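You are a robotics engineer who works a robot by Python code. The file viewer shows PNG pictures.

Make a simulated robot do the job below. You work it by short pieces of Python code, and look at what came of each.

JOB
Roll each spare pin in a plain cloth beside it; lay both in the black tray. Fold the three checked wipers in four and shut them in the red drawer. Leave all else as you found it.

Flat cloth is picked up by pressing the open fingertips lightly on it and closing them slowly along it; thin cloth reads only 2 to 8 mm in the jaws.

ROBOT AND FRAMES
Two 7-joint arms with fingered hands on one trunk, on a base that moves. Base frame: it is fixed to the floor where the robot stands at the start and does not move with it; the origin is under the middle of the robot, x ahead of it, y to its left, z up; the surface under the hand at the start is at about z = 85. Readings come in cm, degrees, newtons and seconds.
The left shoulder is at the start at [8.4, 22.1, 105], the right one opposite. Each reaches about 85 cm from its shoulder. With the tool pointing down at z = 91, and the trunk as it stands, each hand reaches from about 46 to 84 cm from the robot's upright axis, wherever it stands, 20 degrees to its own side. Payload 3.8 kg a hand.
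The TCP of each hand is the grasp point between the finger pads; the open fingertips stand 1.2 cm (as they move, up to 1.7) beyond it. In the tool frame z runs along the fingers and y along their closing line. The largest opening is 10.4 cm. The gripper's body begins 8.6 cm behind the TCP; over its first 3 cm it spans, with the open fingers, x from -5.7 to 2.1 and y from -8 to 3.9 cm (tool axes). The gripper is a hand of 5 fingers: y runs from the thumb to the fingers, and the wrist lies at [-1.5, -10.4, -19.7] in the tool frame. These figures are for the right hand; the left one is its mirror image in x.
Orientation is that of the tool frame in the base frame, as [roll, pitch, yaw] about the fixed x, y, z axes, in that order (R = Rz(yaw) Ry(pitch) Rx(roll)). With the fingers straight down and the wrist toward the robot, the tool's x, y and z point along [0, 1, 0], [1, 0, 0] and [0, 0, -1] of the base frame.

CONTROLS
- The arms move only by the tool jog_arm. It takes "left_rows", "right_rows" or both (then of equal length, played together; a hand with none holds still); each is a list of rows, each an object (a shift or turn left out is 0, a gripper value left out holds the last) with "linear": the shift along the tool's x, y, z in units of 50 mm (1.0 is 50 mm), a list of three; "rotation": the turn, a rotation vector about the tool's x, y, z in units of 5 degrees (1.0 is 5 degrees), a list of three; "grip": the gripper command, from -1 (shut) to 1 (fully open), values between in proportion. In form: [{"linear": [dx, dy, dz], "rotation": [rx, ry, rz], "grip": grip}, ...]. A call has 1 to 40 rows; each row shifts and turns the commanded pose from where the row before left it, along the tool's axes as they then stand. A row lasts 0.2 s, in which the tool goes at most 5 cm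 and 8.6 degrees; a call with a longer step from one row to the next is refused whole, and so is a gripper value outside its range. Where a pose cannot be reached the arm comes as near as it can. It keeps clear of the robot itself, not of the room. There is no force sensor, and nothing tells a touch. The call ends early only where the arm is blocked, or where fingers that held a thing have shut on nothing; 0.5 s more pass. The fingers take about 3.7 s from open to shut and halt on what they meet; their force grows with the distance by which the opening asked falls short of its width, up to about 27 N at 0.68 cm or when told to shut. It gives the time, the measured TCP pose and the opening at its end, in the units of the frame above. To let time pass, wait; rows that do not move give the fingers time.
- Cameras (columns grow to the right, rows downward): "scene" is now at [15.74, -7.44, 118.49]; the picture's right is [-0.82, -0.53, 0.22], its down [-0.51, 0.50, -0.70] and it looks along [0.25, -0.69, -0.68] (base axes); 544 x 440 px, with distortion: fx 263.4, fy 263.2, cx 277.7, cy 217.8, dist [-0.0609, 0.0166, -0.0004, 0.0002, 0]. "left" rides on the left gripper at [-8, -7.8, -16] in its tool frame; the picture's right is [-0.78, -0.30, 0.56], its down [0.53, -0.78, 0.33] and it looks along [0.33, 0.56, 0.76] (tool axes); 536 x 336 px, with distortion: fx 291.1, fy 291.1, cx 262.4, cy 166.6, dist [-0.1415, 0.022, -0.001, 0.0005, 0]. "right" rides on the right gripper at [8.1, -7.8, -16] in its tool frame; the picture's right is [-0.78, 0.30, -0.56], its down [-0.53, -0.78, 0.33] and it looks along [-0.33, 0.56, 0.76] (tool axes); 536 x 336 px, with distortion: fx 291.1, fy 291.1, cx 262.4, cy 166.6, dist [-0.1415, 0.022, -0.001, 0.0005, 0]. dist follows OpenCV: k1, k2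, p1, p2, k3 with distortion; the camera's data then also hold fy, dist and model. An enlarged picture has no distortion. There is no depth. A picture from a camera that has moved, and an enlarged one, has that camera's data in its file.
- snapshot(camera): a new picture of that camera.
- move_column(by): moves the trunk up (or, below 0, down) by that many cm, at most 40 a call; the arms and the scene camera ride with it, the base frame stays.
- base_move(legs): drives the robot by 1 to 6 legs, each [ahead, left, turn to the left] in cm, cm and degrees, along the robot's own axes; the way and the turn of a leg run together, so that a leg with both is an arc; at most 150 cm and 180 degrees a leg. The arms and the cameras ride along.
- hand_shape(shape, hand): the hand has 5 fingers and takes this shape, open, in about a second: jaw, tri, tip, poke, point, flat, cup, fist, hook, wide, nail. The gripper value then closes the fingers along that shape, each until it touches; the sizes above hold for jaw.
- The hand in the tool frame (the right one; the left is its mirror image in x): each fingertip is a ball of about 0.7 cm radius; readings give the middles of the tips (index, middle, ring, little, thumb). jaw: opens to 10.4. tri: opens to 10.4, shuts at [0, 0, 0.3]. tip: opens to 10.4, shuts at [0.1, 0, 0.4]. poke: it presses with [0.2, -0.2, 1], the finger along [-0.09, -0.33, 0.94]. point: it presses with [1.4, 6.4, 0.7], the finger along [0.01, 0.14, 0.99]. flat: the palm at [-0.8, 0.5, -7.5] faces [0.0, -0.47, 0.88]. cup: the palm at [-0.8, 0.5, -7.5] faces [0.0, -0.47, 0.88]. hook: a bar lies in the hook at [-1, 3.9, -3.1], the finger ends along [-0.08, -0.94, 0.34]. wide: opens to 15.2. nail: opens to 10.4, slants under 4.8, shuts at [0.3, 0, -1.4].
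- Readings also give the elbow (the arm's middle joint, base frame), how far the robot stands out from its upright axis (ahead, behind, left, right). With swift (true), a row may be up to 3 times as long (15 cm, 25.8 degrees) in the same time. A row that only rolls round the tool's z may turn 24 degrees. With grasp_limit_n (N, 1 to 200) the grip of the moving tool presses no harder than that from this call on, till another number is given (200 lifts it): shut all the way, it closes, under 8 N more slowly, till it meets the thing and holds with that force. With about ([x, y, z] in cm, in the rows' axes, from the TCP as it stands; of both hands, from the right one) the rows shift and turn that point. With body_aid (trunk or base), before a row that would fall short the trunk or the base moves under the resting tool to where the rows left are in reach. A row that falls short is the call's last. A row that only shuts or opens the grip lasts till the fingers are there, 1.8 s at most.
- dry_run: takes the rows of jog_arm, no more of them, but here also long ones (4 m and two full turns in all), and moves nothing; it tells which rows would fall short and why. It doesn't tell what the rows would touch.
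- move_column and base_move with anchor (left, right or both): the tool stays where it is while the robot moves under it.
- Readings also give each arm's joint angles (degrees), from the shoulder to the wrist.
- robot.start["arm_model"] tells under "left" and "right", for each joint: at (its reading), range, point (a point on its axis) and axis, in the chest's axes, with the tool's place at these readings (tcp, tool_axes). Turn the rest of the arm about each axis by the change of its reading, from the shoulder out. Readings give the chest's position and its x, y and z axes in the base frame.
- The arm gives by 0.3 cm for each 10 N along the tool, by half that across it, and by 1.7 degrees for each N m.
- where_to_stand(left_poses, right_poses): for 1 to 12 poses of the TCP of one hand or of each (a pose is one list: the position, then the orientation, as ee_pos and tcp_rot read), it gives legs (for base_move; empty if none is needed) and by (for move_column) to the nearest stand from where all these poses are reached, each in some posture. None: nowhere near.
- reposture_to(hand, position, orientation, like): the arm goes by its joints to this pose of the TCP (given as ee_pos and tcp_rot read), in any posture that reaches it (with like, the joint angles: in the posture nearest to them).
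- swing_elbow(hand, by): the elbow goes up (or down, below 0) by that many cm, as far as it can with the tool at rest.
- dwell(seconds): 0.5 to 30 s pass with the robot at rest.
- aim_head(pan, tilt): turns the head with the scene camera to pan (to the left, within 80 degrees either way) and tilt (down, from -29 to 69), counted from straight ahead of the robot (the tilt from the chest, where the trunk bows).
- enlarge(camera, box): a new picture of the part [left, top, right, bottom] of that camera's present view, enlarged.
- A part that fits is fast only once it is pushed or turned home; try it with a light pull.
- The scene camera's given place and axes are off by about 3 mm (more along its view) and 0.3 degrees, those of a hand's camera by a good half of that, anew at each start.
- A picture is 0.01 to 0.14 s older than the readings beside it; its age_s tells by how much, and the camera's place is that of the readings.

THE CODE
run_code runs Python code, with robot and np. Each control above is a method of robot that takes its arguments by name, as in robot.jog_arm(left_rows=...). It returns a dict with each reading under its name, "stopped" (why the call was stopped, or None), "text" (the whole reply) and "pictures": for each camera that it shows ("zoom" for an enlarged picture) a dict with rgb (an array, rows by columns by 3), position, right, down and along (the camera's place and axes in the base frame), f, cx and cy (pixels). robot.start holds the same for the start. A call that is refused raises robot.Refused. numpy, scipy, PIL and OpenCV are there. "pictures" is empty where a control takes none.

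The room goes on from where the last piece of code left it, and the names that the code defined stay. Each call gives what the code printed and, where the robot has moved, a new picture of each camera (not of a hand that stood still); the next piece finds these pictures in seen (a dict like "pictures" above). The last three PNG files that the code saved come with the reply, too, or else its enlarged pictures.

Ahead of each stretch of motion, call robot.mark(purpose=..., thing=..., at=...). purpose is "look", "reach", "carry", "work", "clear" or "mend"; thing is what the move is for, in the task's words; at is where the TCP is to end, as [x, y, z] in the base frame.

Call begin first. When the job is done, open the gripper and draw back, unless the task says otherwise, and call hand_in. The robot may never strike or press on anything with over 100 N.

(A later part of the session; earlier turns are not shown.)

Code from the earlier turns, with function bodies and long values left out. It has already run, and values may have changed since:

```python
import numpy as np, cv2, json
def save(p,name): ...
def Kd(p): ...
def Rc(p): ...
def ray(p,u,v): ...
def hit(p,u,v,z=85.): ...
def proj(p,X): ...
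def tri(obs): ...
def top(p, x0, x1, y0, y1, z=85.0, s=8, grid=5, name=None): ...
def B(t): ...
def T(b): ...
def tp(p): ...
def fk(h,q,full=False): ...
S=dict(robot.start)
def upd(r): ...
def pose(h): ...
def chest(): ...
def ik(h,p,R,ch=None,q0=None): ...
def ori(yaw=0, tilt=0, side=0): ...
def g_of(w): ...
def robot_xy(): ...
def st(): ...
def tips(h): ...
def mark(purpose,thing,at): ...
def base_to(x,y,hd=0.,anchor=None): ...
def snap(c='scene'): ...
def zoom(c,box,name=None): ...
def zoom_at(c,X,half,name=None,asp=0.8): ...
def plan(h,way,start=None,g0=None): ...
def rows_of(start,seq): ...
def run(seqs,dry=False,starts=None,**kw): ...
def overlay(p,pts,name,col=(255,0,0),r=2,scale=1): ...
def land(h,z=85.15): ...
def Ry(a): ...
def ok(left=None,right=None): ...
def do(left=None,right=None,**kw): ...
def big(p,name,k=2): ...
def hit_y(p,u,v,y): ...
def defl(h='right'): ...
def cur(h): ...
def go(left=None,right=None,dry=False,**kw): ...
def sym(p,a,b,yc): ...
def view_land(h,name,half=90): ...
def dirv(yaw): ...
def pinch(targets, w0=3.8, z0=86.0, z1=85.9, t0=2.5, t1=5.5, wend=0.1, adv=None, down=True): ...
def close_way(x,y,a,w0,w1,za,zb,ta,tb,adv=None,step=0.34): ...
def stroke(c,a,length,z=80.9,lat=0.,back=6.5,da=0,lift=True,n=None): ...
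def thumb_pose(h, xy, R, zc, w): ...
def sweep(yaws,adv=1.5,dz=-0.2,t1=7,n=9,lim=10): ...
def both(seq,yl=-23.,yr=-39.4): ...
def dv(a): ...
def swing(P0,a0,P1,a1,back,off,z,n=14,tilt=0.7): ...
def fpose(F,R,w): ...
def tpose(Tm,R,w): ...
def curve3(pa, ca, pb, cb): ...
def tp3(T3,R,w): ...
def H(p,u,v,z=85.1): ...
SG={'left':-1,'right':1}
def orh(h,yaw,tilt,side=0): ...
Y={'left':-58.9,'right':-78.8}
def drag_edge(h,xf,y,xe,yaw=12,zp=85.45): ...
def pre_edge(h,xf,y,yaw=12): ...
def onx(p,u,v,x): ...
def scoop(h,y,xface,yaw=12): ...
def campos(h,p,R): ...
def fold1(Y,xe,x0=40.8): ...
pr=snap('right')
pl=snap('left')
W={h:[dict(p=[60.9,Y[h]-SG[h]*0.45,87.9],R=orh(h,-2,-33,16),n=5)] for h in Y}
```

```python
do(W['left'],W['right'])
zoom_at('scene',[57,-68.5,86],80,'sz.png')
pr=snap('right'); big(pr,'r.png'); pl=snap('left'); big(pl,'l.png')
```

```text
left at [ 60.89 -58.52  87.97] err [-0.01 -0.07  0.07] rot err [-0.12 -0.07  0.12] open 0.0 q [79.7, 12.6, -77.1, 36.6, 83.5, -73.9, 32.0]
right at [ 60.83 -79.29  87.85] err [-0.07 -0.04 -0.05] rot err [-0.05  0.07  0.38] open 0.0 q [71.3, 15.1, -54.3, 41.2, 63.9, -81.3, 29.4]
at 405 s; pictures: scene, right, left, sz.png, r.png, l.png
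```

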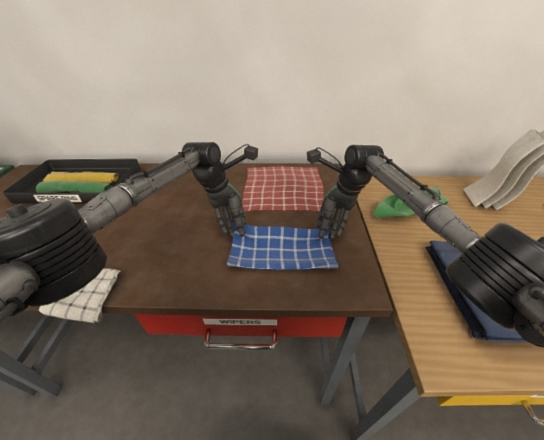

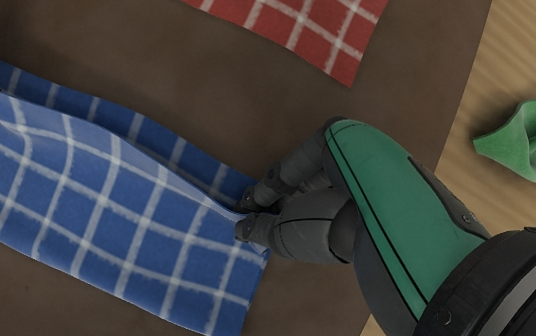

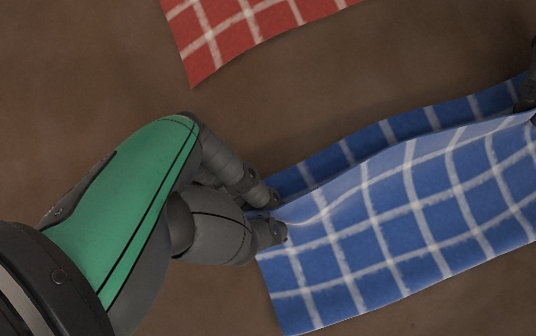

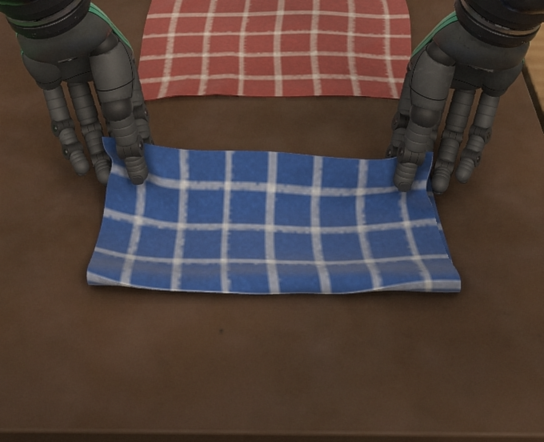

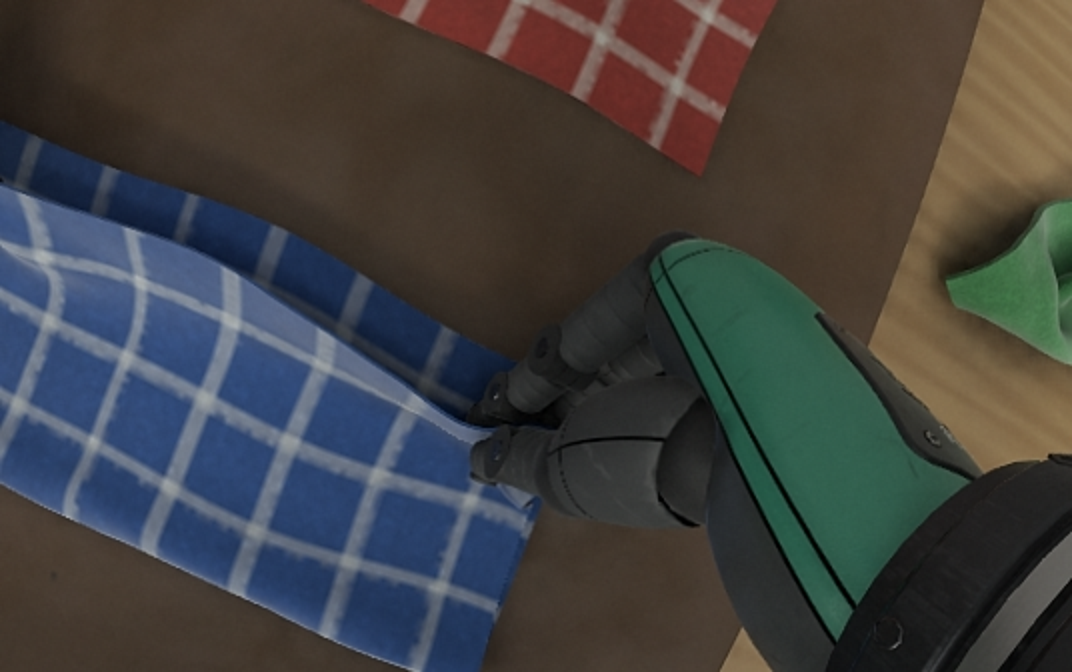

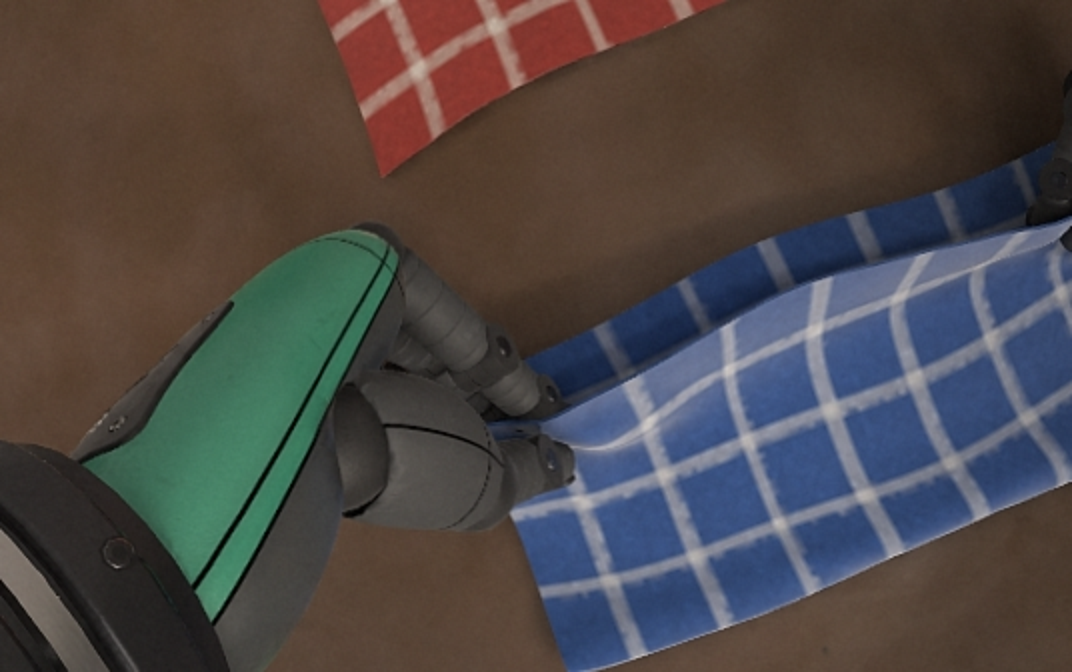

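```python
def release1(h,x,y):
    Ra=orh(h,0,-18,13); Rb=orh(h,4,-6,10)
    return [dict(p=tpose([x+0.1,y,87.9],Ra,2.4),R=Ra,w=2.4,n=5),dict(p=tpose([x+1.6,y,87.3],Rb,4.0),R=Rb,w=4,n=4),dict(p=tpose([x+2.2,y,90.5],Rb,4.5),w=4.5,n=2)]
W={h:release1(h,60.5,Y[h]-SG[h]*0.45) for h in Y}
W['left'].append(dict(p=[55,-42,99],R=orh('left',20,2,5),w=6,n=6))
W['right'].append(dict(p=[60,-78,93],R=ori(38,0,4),w=8,n=6))
mark('clear','blue checked wiper',[60,-78,93])
do(W['left'],W['right'])
ps=snap('scene'); top(ps,40,76,-88,-48,s=22,name='t.png')
pr=snap('right'); big(pr,'r.png'); pl=snap('left'); big(pl,'l.png')
```

```text
left at [ 55.1  -42.16  99.  ] err [ 0.1  -0.16  0.  ] rot err [-0.09  0.04  0.06] open 5.76 q [82.4, 66.1, -78.6, 100.4, 79.6, -51.9, 16.6]
right at [ 60.   -78.09  92.94] err [-0.   -0.09 -0.06] rot err [-0.18  0.24  0.11] open 8.14 q [65.1, 35.2, -58.3, 80.5, 68.1, -61.5, -0.2]
at 409 s; pictures: scene, right, left, t.png, r.png, l.png
```

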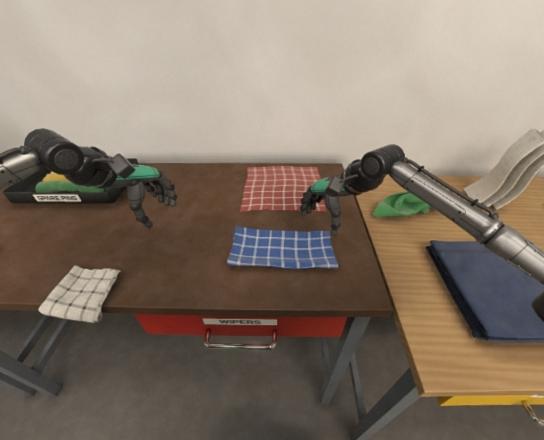

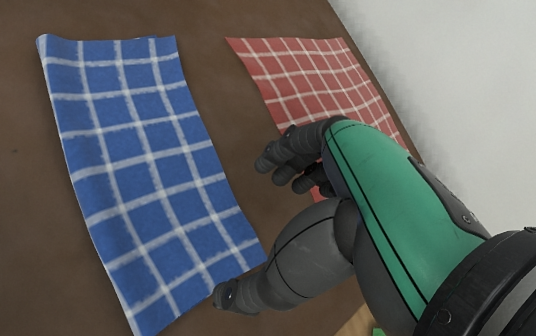

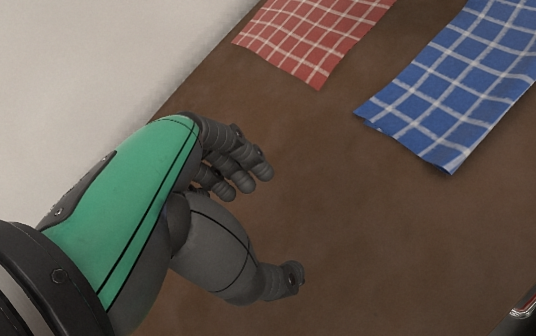

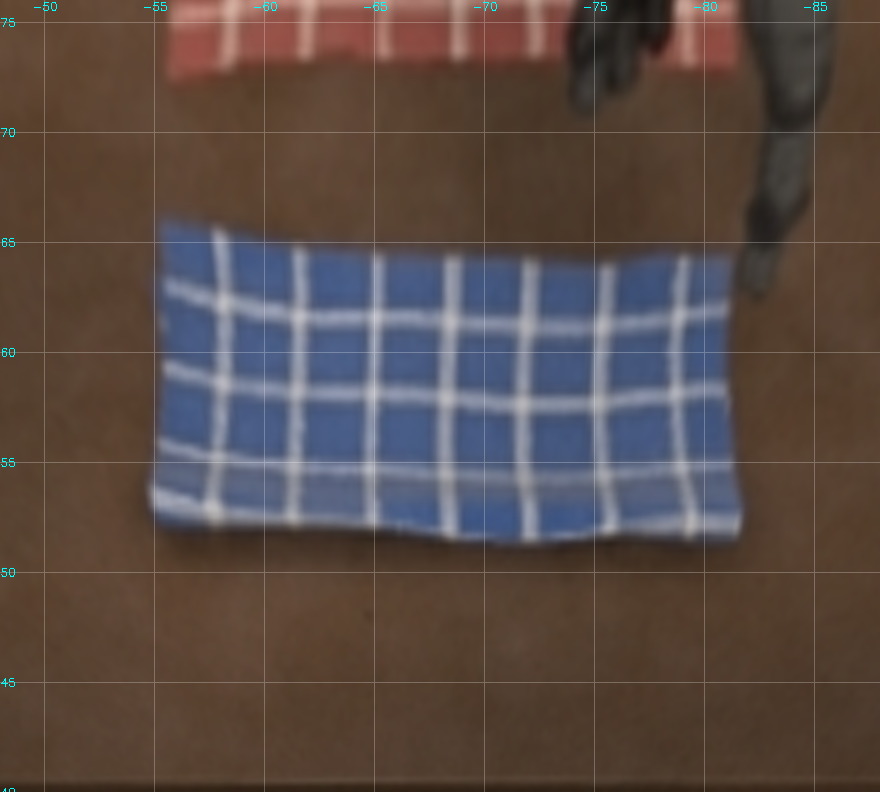

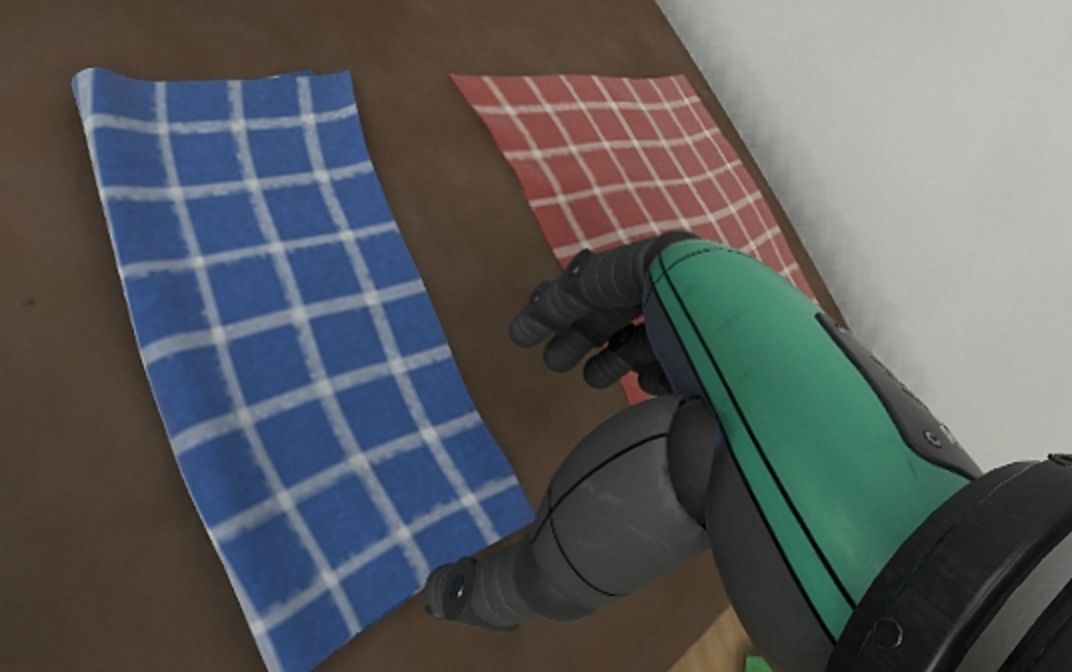

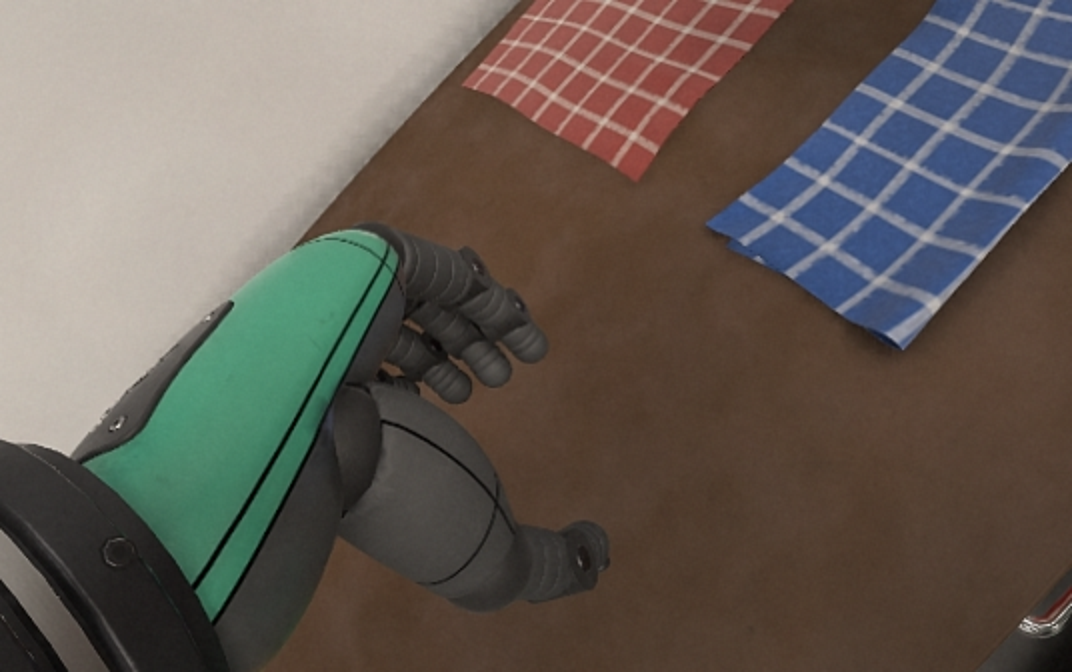

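```python
def swing2(h,T0,a0,T1,a1,z,n=16,tilt=1.3):
    way=[]
    for i in range(1,n+1):
        s=i/n; s=s*s*(3-2*s)*0.5+0.5*s
        Tm=np.array(T0)*(1-s)+np.array(T1)*s; a=a0*(1-s)+a1*s
        q=Tm+5.75*dv(a)
        way.append(dict(p=[q[0],q[1],z],R=ori(a,tilt),n=1))
    return way
print('ends',H(pl,707,225),H(pl,903,350,85.4),H(pr,533,524),H(pr,350,71),H(pr,313,71),H(pr,72,80,85.5))
a0=-91; T0=np.array([57.6,-59.2]); q0=T0+5.75*dv(a0)
L=[dict(p=[q0[0],q0[1]+2,91],R=ori(a0+8,1.3),w=10,n=9),dict(p=[q0[0],q0[1],87.2],R=ori(a0,1.3),n=3),dict(p=[q0[0],q0[1],85.9],n=2)]
Rr=[dict(p=[60,-92,99],R=ori(12,15),w=5,n=6)]
SW=swing2('left',T0,a0,[41.1,-42.3],0,85.85)
print(ok(L,Rr),ok(L+SW,Rr))
mark('reach','blue checked wiper',[q0[0],q0[1],85.9])
do(L,Rr); print(tips('left').round(2))
pl=snap('left'); big(pl,'l.png')
```

```text
ends [ 65.3 -56.2  85.1] [ 51.5 -56.   85.4] [ 63.8 -82.3  85.1] [ 66.  -56.   85.1] [ 63.9 -55.8  85.1] [ 52.  -55.4  85.5]
True True
left at [ 57.52 -65.11  86.01] err [ 0.02 -0.16  0.11] rot err [-0.   -0.1  -0.01] open 9.97 q [74.0, 15.3, -75.9, 47.2, 105.8, -66.2, -71.1]
right at [ 59.97 -92.03  99.03] err [-0.03 -0.03  0.03] rot err [0.08 0.12 0.19] open 5.0 q [54.9, 59.1, -49.1, 103.1, 48.6, -52.2, 30.3]
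[[ 56.87 -70.6   85.82]
 [ 58.64 -70.87  85.73]
 [ 60.27 -70.8   86.13]
 [ 61.73 -70.72  88.02]
 [ 57.6  -59.35  85.68]]
at 413 s; pictures: scene, right, left, l.png
```

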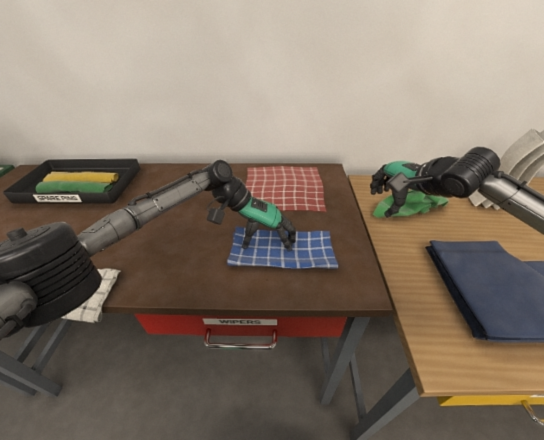

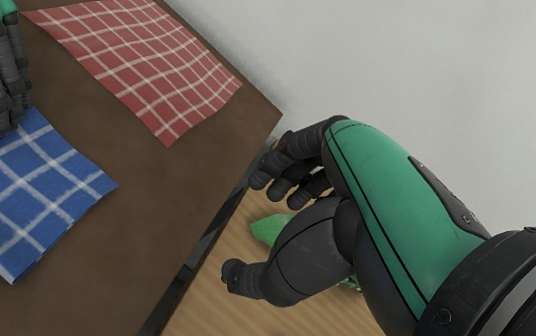

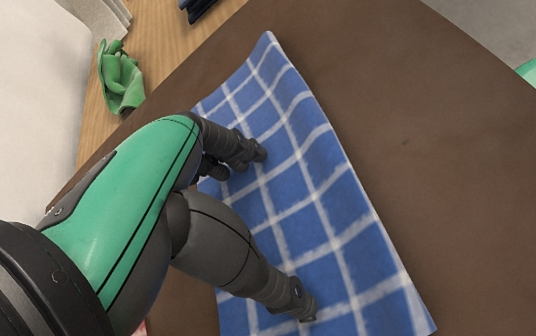

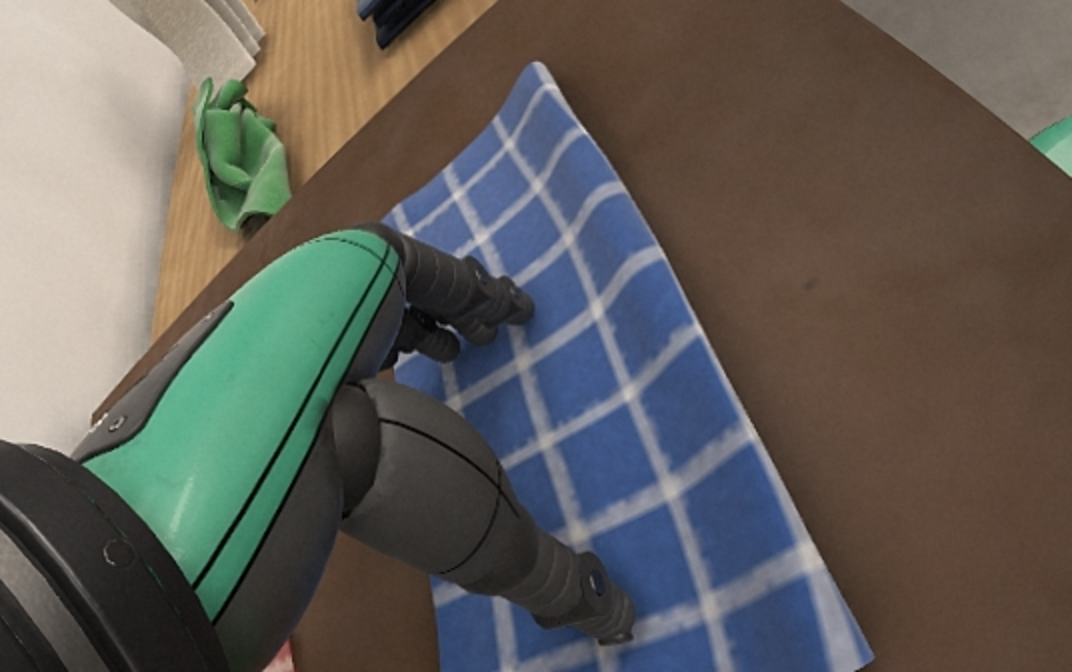

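```python
SW=[dict(p=[q0[0],q0[1],85.7],n=1)]+swing2('left',T0,a0,[41.1,-43.0],0,85.7,n=18,tilt=1.0)
mark('work','blue checked wiper',SW[-1]['p'])
do(SW,None); print(tips('left').round(2))
ps=snap('scene'); top(ps,34,72,-62,-16,s=20,name='t.png')
pl=snap('left'); big(pl,'l.png')
```

```text
left at [ 46.95 -43.26  86.  ] err [ 0.1  -0.26  0.3 ] rot err [-0.2   0.   -0.21] open 8.96 q [64.3, 69.3, -82.9, 118.2, 35.3, -54.9, 64.8]
[[ 52.65 -43.85  85.8 ]
 [ 52.74 -42.17  85.59]
 [ 52.6  -40.43  86.08]
 [ 52.51 -38.97  87.96]
 [ 41.69 -43.35  85.75]]
at 418 s; pictures: scene, left, t.png, l.png
```

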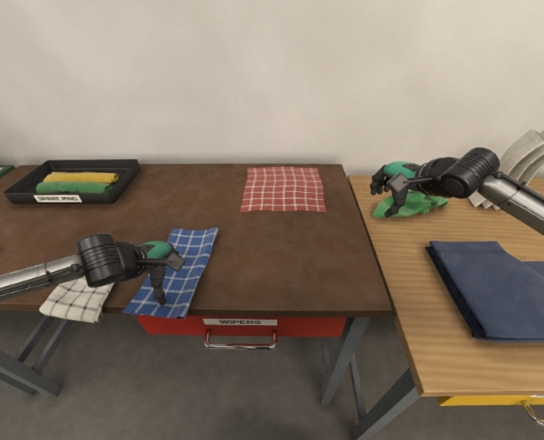

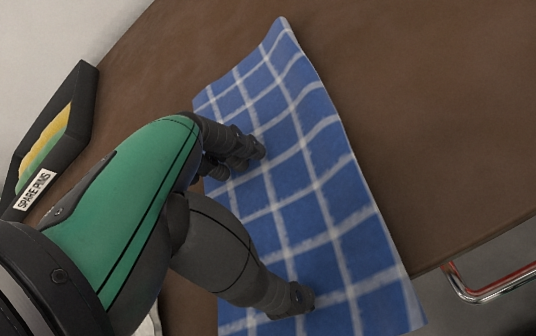

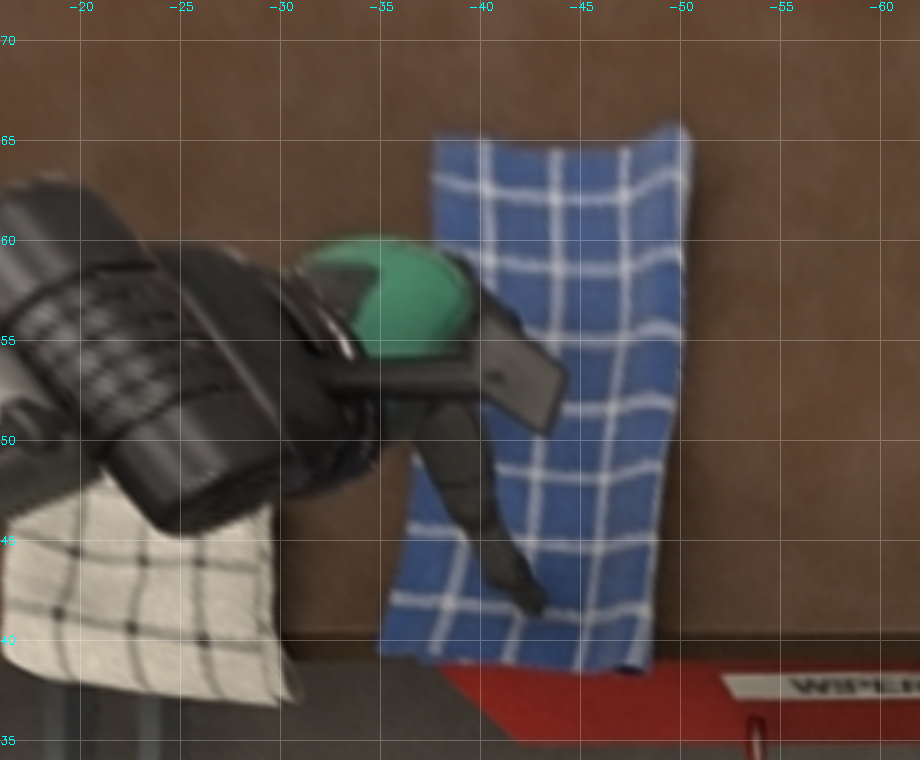

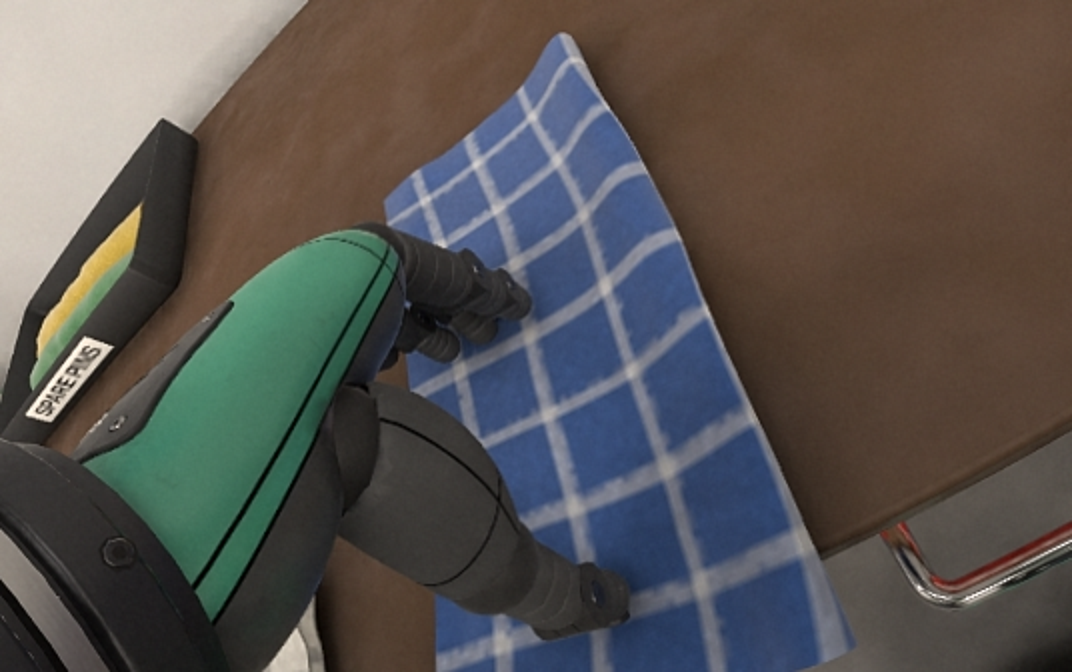

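```python
def to_edge(h,y,xface,yaw=0):
    p=cur(h)[0]; R1=orh(h,yaw,14); R4=orh(h,yaw,50)
    return [dict(p=[p[0]-0.5,p[1],88.6],n=2),dict(p=fpose([42,y,89.5],R1,7),R=R1,w=7,n=4),dict(p=fpose([40.3,y,87.6],R4,5.8),R=R4,w=5.8,n=6)]
p=cur('left')[0]
do([dict(p=[p[0]-0.7,p[1],p[2]],R=ori(3,1),n=2)],None)
yb=-42.9
E=to_edge('left',yb,40.2); SC=scoop('left',yb,40.15,yaw=0)
print(ok(E+SC,None))
mark('reach','blue checked wiper',SC[-1]['p'])
do(E+SC,None); print(tips('left').round(2))
zoom_at('left',pose('left')[0],100,'lz.png'); zoom_at('scene',[44,-43,86],50,'sz.png');
```

```text
left at [ 46.26 -43.1   86.  ] err [ 0.11 -0.1   0.3 ] rot err [ 0.29  0.12 -0.11] open 8.96 q [63.6, 69.4, -82.7, 119.8, 33.2, -58.2, 68.8]
True
left at [ 41.33 -42.97  87.57] err [ 0.04 -0.07  0.1 ] rot err [ 0.    0.1  -0.21] open 2.66 q [44.3, 75.9, -98.8, 127.2, -61.7, -70.3, 124.7]
[[ 42.63 -43.56  88.75]
 [ 42.82 -41.82  88.83]
 [ 42.26 -40.36  88.74]
 [ 41.55 -38.86  89.65]
 [ 40.39 -43.05  86.35]]
at 426 s; pictures: scene, left, lz.png, sz.png
```

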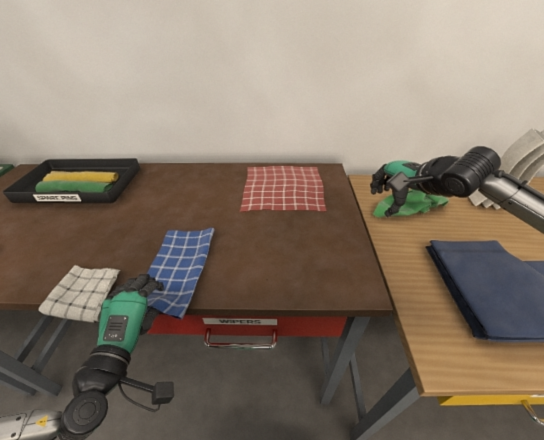

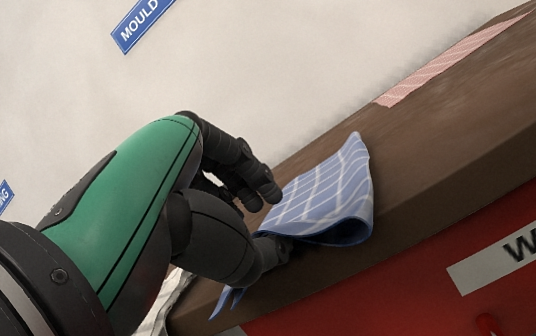

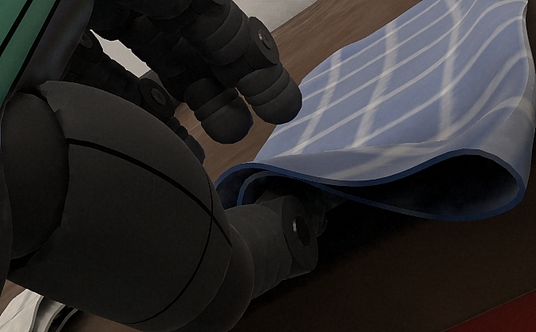

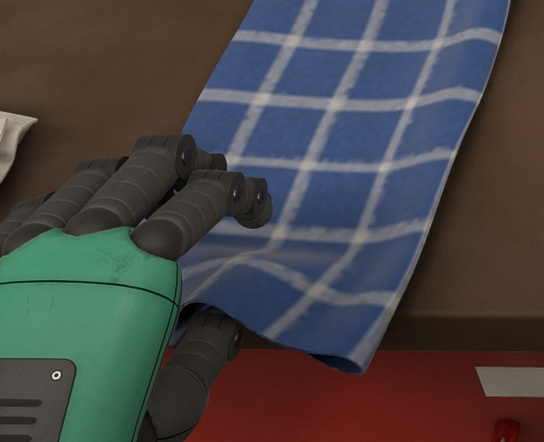

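```python
R4=orh('left',0,50)
do([dict(p=tpose([40.6,yb,85.9],R4,1.6),w=1.6,n=2),dict(p=tpose([40.6,yb,86.0],R4,0),w=0,n=5),dict(n=2)],None,grasp_limit_n=10)
print(S['left_fingertips'])
zoom_at('left',pose('left')[0],100,'lz.png')
ps=snap('scene'); top(ps,34,72,-62,-26,s=22,name='t.png');
```

```text
left at [ 40.91 -42.97  86.81] err [ 0.04 -0.07  0.06] rot err [ 0.1   0.1  -0.11] open 0.0 q [43.3, 75.2, -99.2, 126.2, -62.9, -71.1, 125.5]
[[-0.59, 0.47, 0.51], [1.11, 0.43, 0.55], [2.82, 0.04, 0.06], [4.34, 0.25, -1.16], [0.13, -0.81, 0.51]]
at 429 s; pictures: scene, left, lz.png, t.png
```

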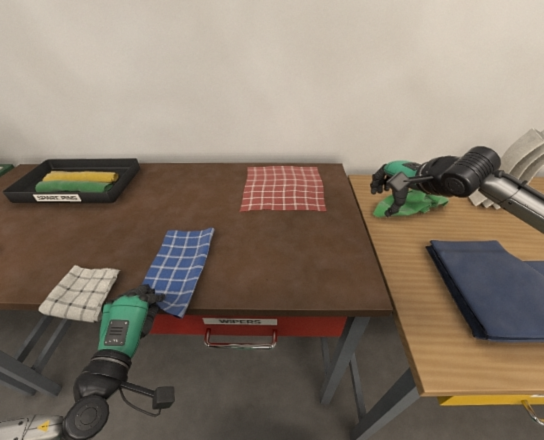

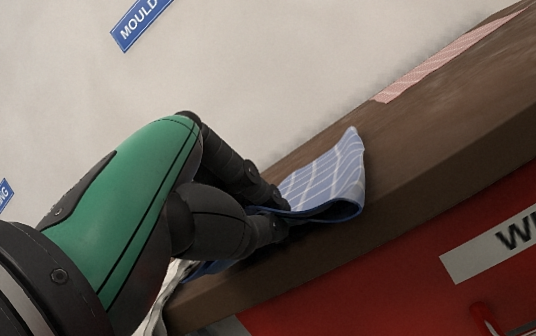

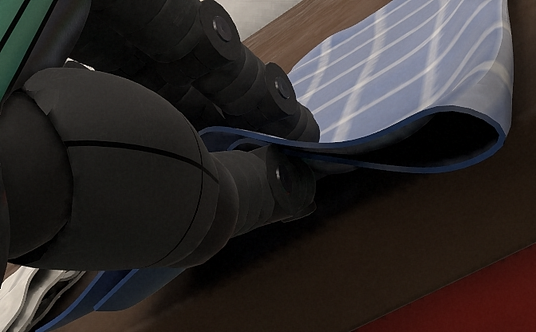

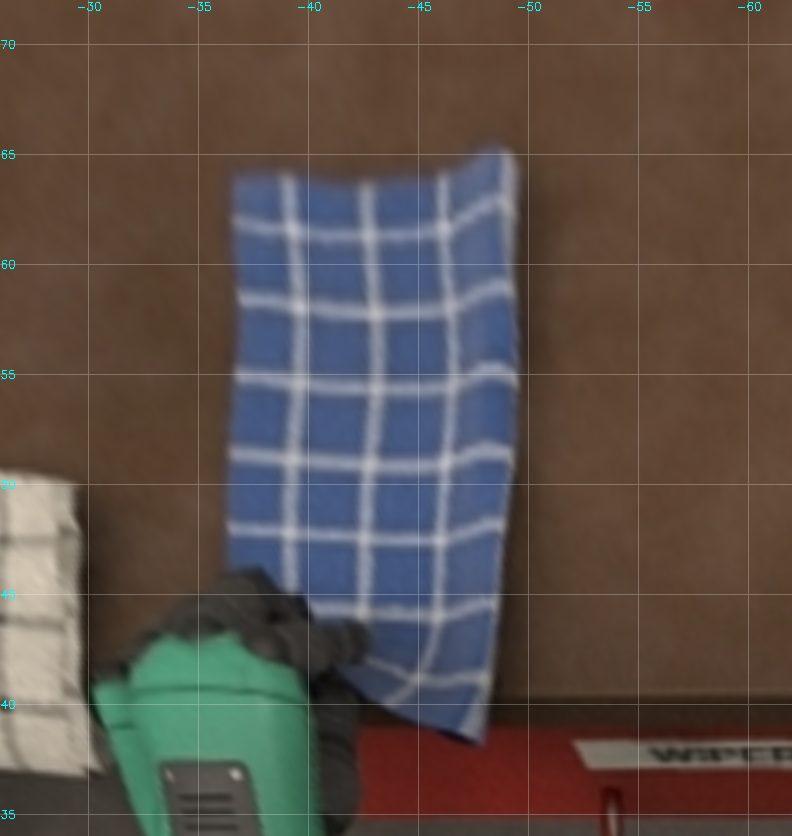

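```python
def fold2(h,y0,y1,xe,x0=40.9):
    seq=[(0.1,90.5,42,0,3),(0.32,93.5,27,2,3),(0.57,94.5,10,5,3),(0.82,92.5,-10,9,3),(1.0,88.6,-30,12,4)]
    return [dict(p=[x0+(xe-x0)*s,y0+(y1-y0)*s,z],R=orh(h,yw,t),n=n) for s,z,t,yw,n in seq]
F=fold2('left',yb,-44.0,60.8)
mark('work','blue checked wiper',F[-1]['p'])
do(F,None); print(tips('left').round(1))
sz=zoom_at('scene',[57,-44,86],50,'sz.png'); rz=zoom_at('right',[57,-44,86],70,'rz.png')
pl=snap('left'); big(pl,'l.png')
```

```text
left at [ 60.8  -44.2   88.73] err [-0.   -0.2   0.13] rot err [ 0.16  0.27 -0.11] open 0.0 q [83.7, 23.3, -84.2, 40.7, 81.6, -76.5, 4.7]
[[ 60.8 -45.   88.1]
 [ 61.1 -43.1  88.2]
 [ 61.4 -41.4  88.7]
 [ 62.5 -40.1  89.6]
 [ 60.1 -43.9  88.7]]
at 432 s; pictures: scene, left, sz.png, rz.png, l.png
```

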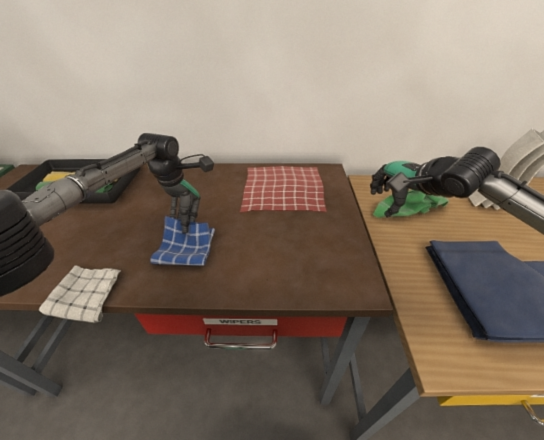

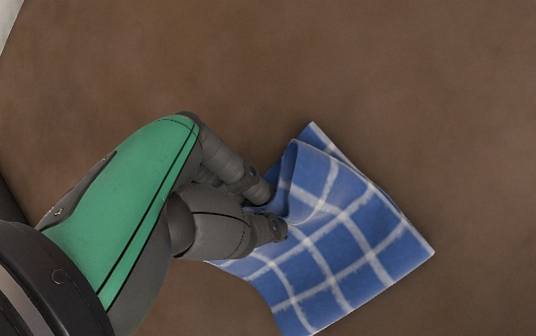

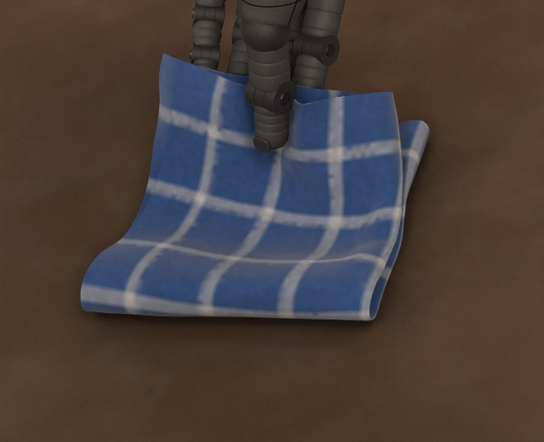

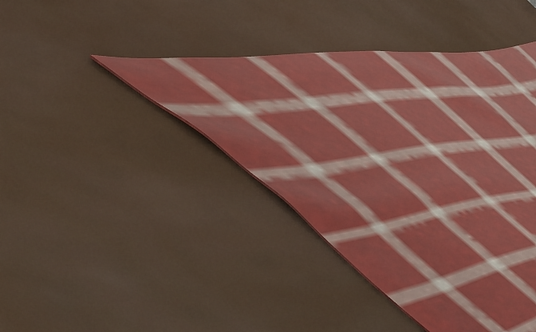

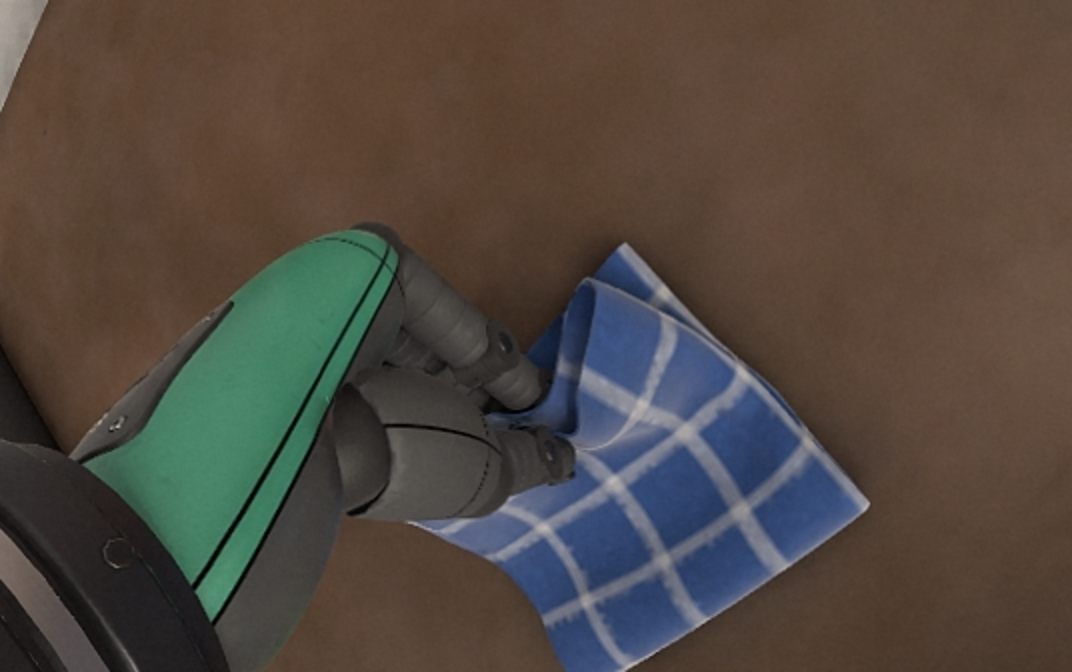

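```python
def release2(h,x,y):
    Ra=orh(h,11,-17); Rb=orh(h,8,-6)
    return [dict(p=tpose([x+0.4,y,88.1],Ra,2.4),R=Ra,w=2.4,n=5),dict(p=tpose([x+1.6,y,87.8],Rb,4.0),R=Rb,w=4,n=4),dict(p=tpose([x+1.6,y,90.5],Rb,5),w=5,n=2)]
mark('clear','blue checked wiper',[57,-44,91])
Rd=orh('left',0,-3)
do(release2('left',60.2,-44.1)+[dict(p=fpose([59.5,-43.5,90.5],Rd,7),R=Rd,w=7,n=4)],None)
sz=zoom_at('scene',[57,-44,86],50,'sz.png')
pl=snap('left'); big(pl,'l.png'); top(pl,46,70,-55,-33,z=86,s=32,grid=2,name='t.png');
```

```text
left at [ 55.36 -43.59  91.17] err [ 0.04 -0.09  0.1 ] rot err [ 0.3  -0.4  -0.01] open 7.02 q [80.7, 57.4, -87.4, 100.3, 54.1, -58.7, 51.9]
at 436 s; pictures: scene, left, sz.png, l.png, t.png
```

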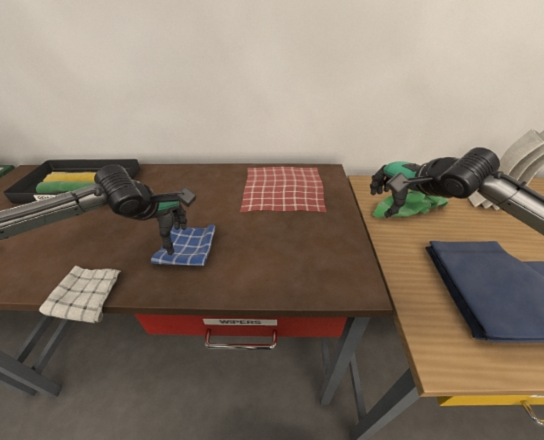

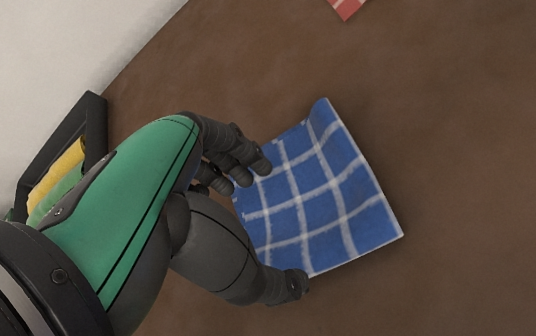

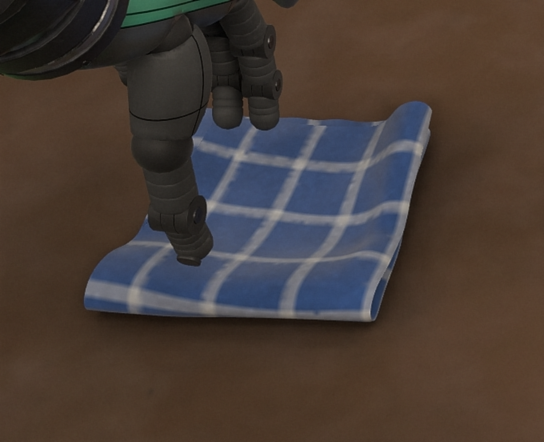

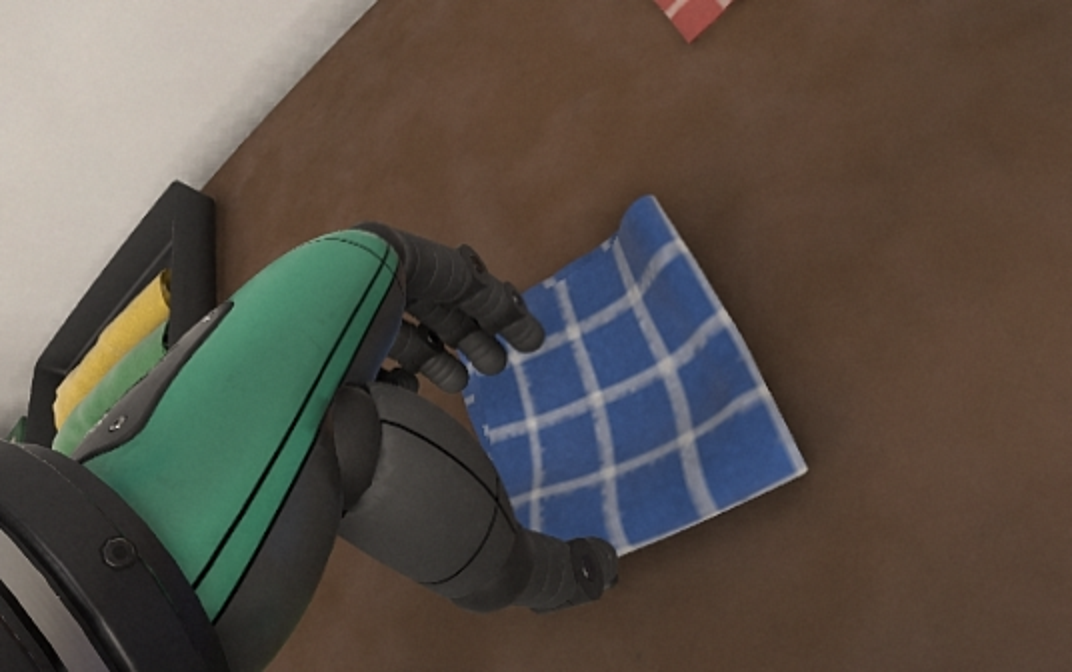

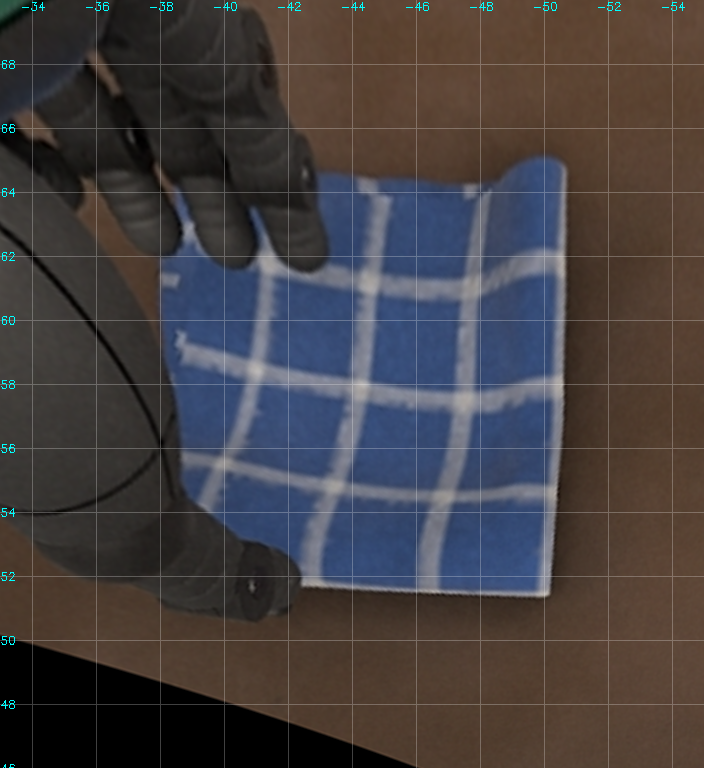

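```python
mark('carry','blue checked wiper',[39.3,-42,86.3])
Rd=orh('left',0,-3)
way=[dict(p=fpose([57.9,-43.5,87.2],Rd,7),n=2),dict(p=fpose([57.9,-43.5,85.65],Rd,7),n=3),dict(p=fpose([43.6,-41.8,85.65],Rd,7),n=9)]
do(way,None); print(tips('left').round(2))
ps=snap('scene'); top(ps,34,104,-90,-26,s=13,name='t.png')
pr=snap('right'); pl=snap('left')
print('red near L',hit(ps,240.5,211.5,85.1).round(1),'near R',hit(ps,326,211,85.1).round(1),H(pr,336,296))
zoom_at('scene',[86,-68,85],55,'sz.png');
```

```text
left at [ 39.48 -41.93  86.49] err [ 0.05 -0.13  0.27] rot err [ 0.2  -0.5  -0.01] open 7.02 q [69.7, 80.6, -91.8, 131.4, 35.3, -55.9, 68.1]
[[ 43.73 -42.56  85.93]
 [ 43.61 -40.83  85.91]
 [ 43.77 -39.1   86.32]
 [ 43.72 -37.89  87.53]
 [ 35.17 -41.89  86.35]]
red near L [ 72.3 -56.   85.1] near R [ 72.8 -81.5  85.1] [ 72.9 -82.5  85.1]
at 439 s; pictures: scene, left, t.png, sz.png
```

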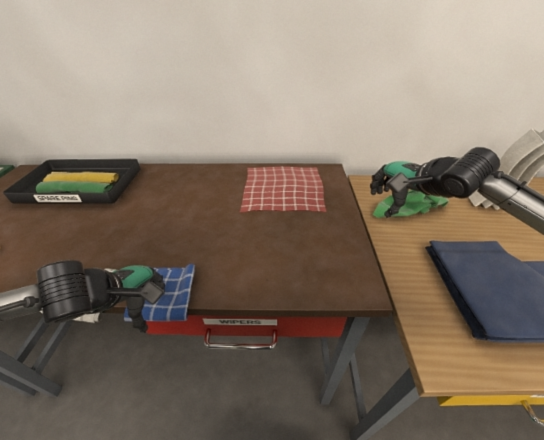

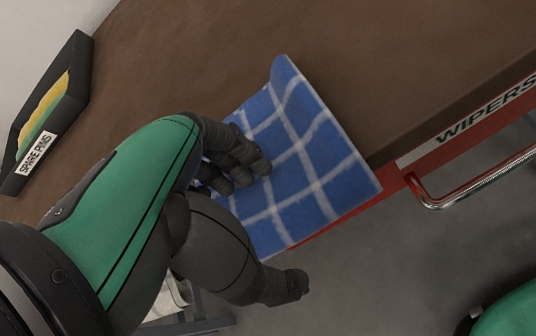

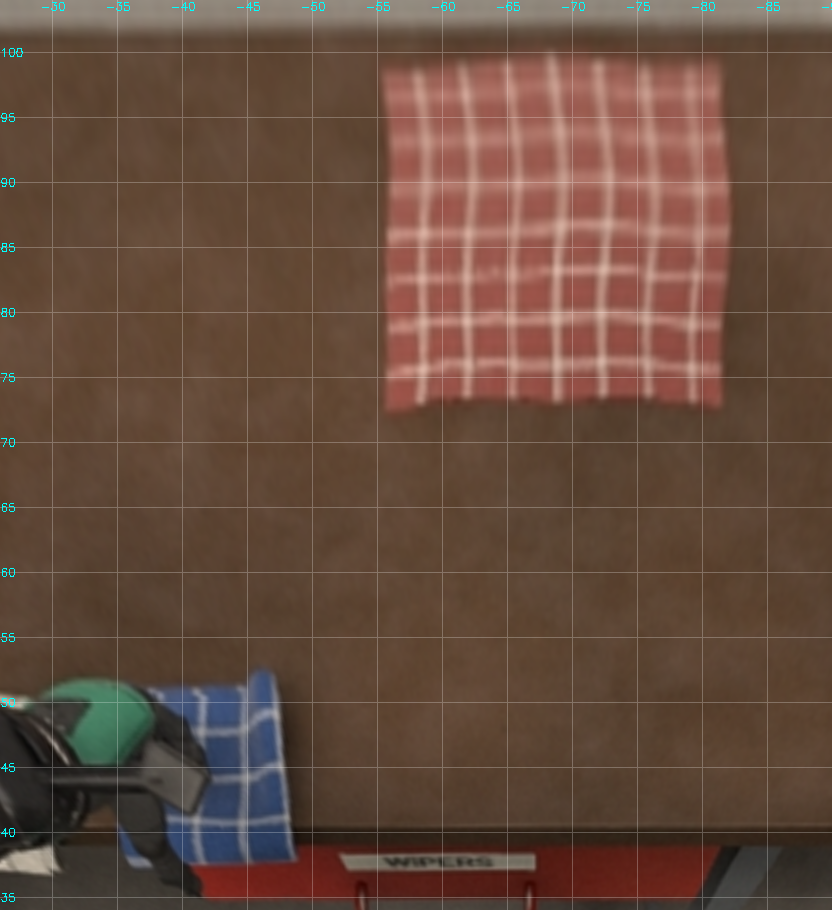

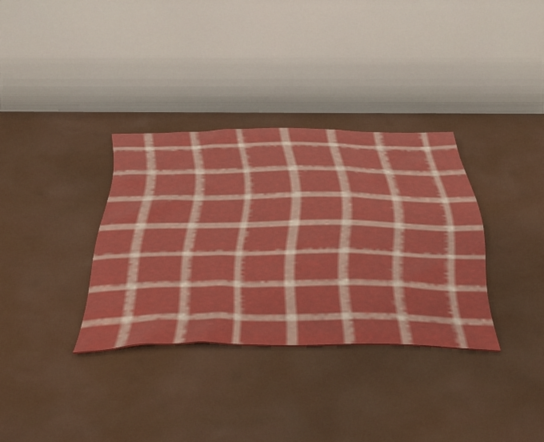

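```python
Y={'left':-59.4,'right':-79.3}
def red_reach(h,t=28,w=1.5,x=76.2):
    R=orh(h,10,t)
    return [dict(p=tpose([x-2,Y[h],89.5],R,w),R=R,w=w,n=10),dict(p=tpose([x,Y[h],86.6],R,w),n=2),dict(p=tpose([x,Y[h],85.3],R,w),n=2)]
p=cur('left')[0]
L=[dict(p=[p[0],p[1],89.3],n=2)]+red_reach('left')
Rr=[dict(n=2)]+red_reach('right')
print(ok(L,Rr))
for h,w in(('left',L),('right',Rr)): print(ik(h,w[-1]['p'],orh(h,10,28)))
def red_drag(h,t=28,w=1.5):
    R=orh(h,12,t); return [dict(p=tpose([41.0,Y[h],85.3],R,w),R=R,n=16)]
print(ok(L+red_drag('left'),Rr+red_drag('right')))
```

```text
True
(array([ 73.,   5., -87.,  28.,  19., -14.,  65.]), 0.01, array([ 30., -45., 110.]))
(array([ 63.,  11., -54.,  36.,  18., -18.,  34.]), 0.0, array([ 29., -93., 106.]))
True
at 439 s; pictures: scene
```

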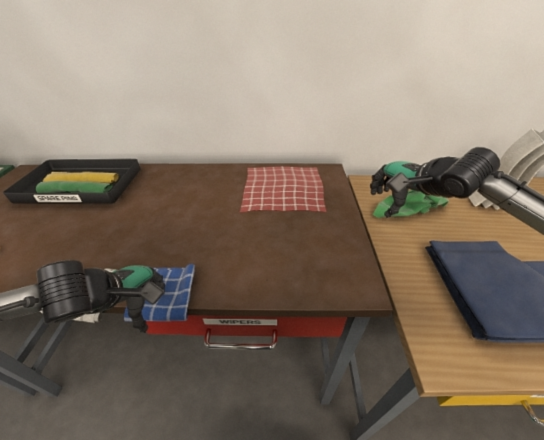

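```python
L=[dict(p=[p[0],p[1],90.5],n=2)]+red_reach('left')
mark('reach','red checked wiper',Rr[-1]['p'])
do(L,Rr)
for h in Y: print(h,tips(h).round(2).tolist())
pr=snap('right'); big(pr,'r.png'); pl=snap('left'); big(pl,'l.png')
```

```text
left at [ 77.26 -59.82  86.57] err [-0.11 -0.21  0.32] rot err [ 0.08 -0.12 -0.11] open 1.44 q [72.9, 5.7, -85.9, 28.8, 18.4, -14.4, 64.1]
right at [ 77.29 -79.04  86.7 ] err [-0.09  0.05  0.45] rot err [ 0.13 -0.18  0.19] open 1.66 q [62.9, 11.4, -55.8, 37.5, 18.6, -17.9, 35.2]
left [[78.61, -60.69, 86.96], [78.8, -58.98, 86.87], [79.09, -57.29, 87.31], [78.92, -55.78, 88.46], [76.26, -59.66, 85.6]]
right [[78.69, -78.1, 87.04], [78.94, -79.89, 87.06], [79.06, -81.56, 87.3], [78.93, -83.1, 88.56], [76.38, -79.27, 85.9]]
at 443 s; pictures: scene, right, left, r.png, l.png
```

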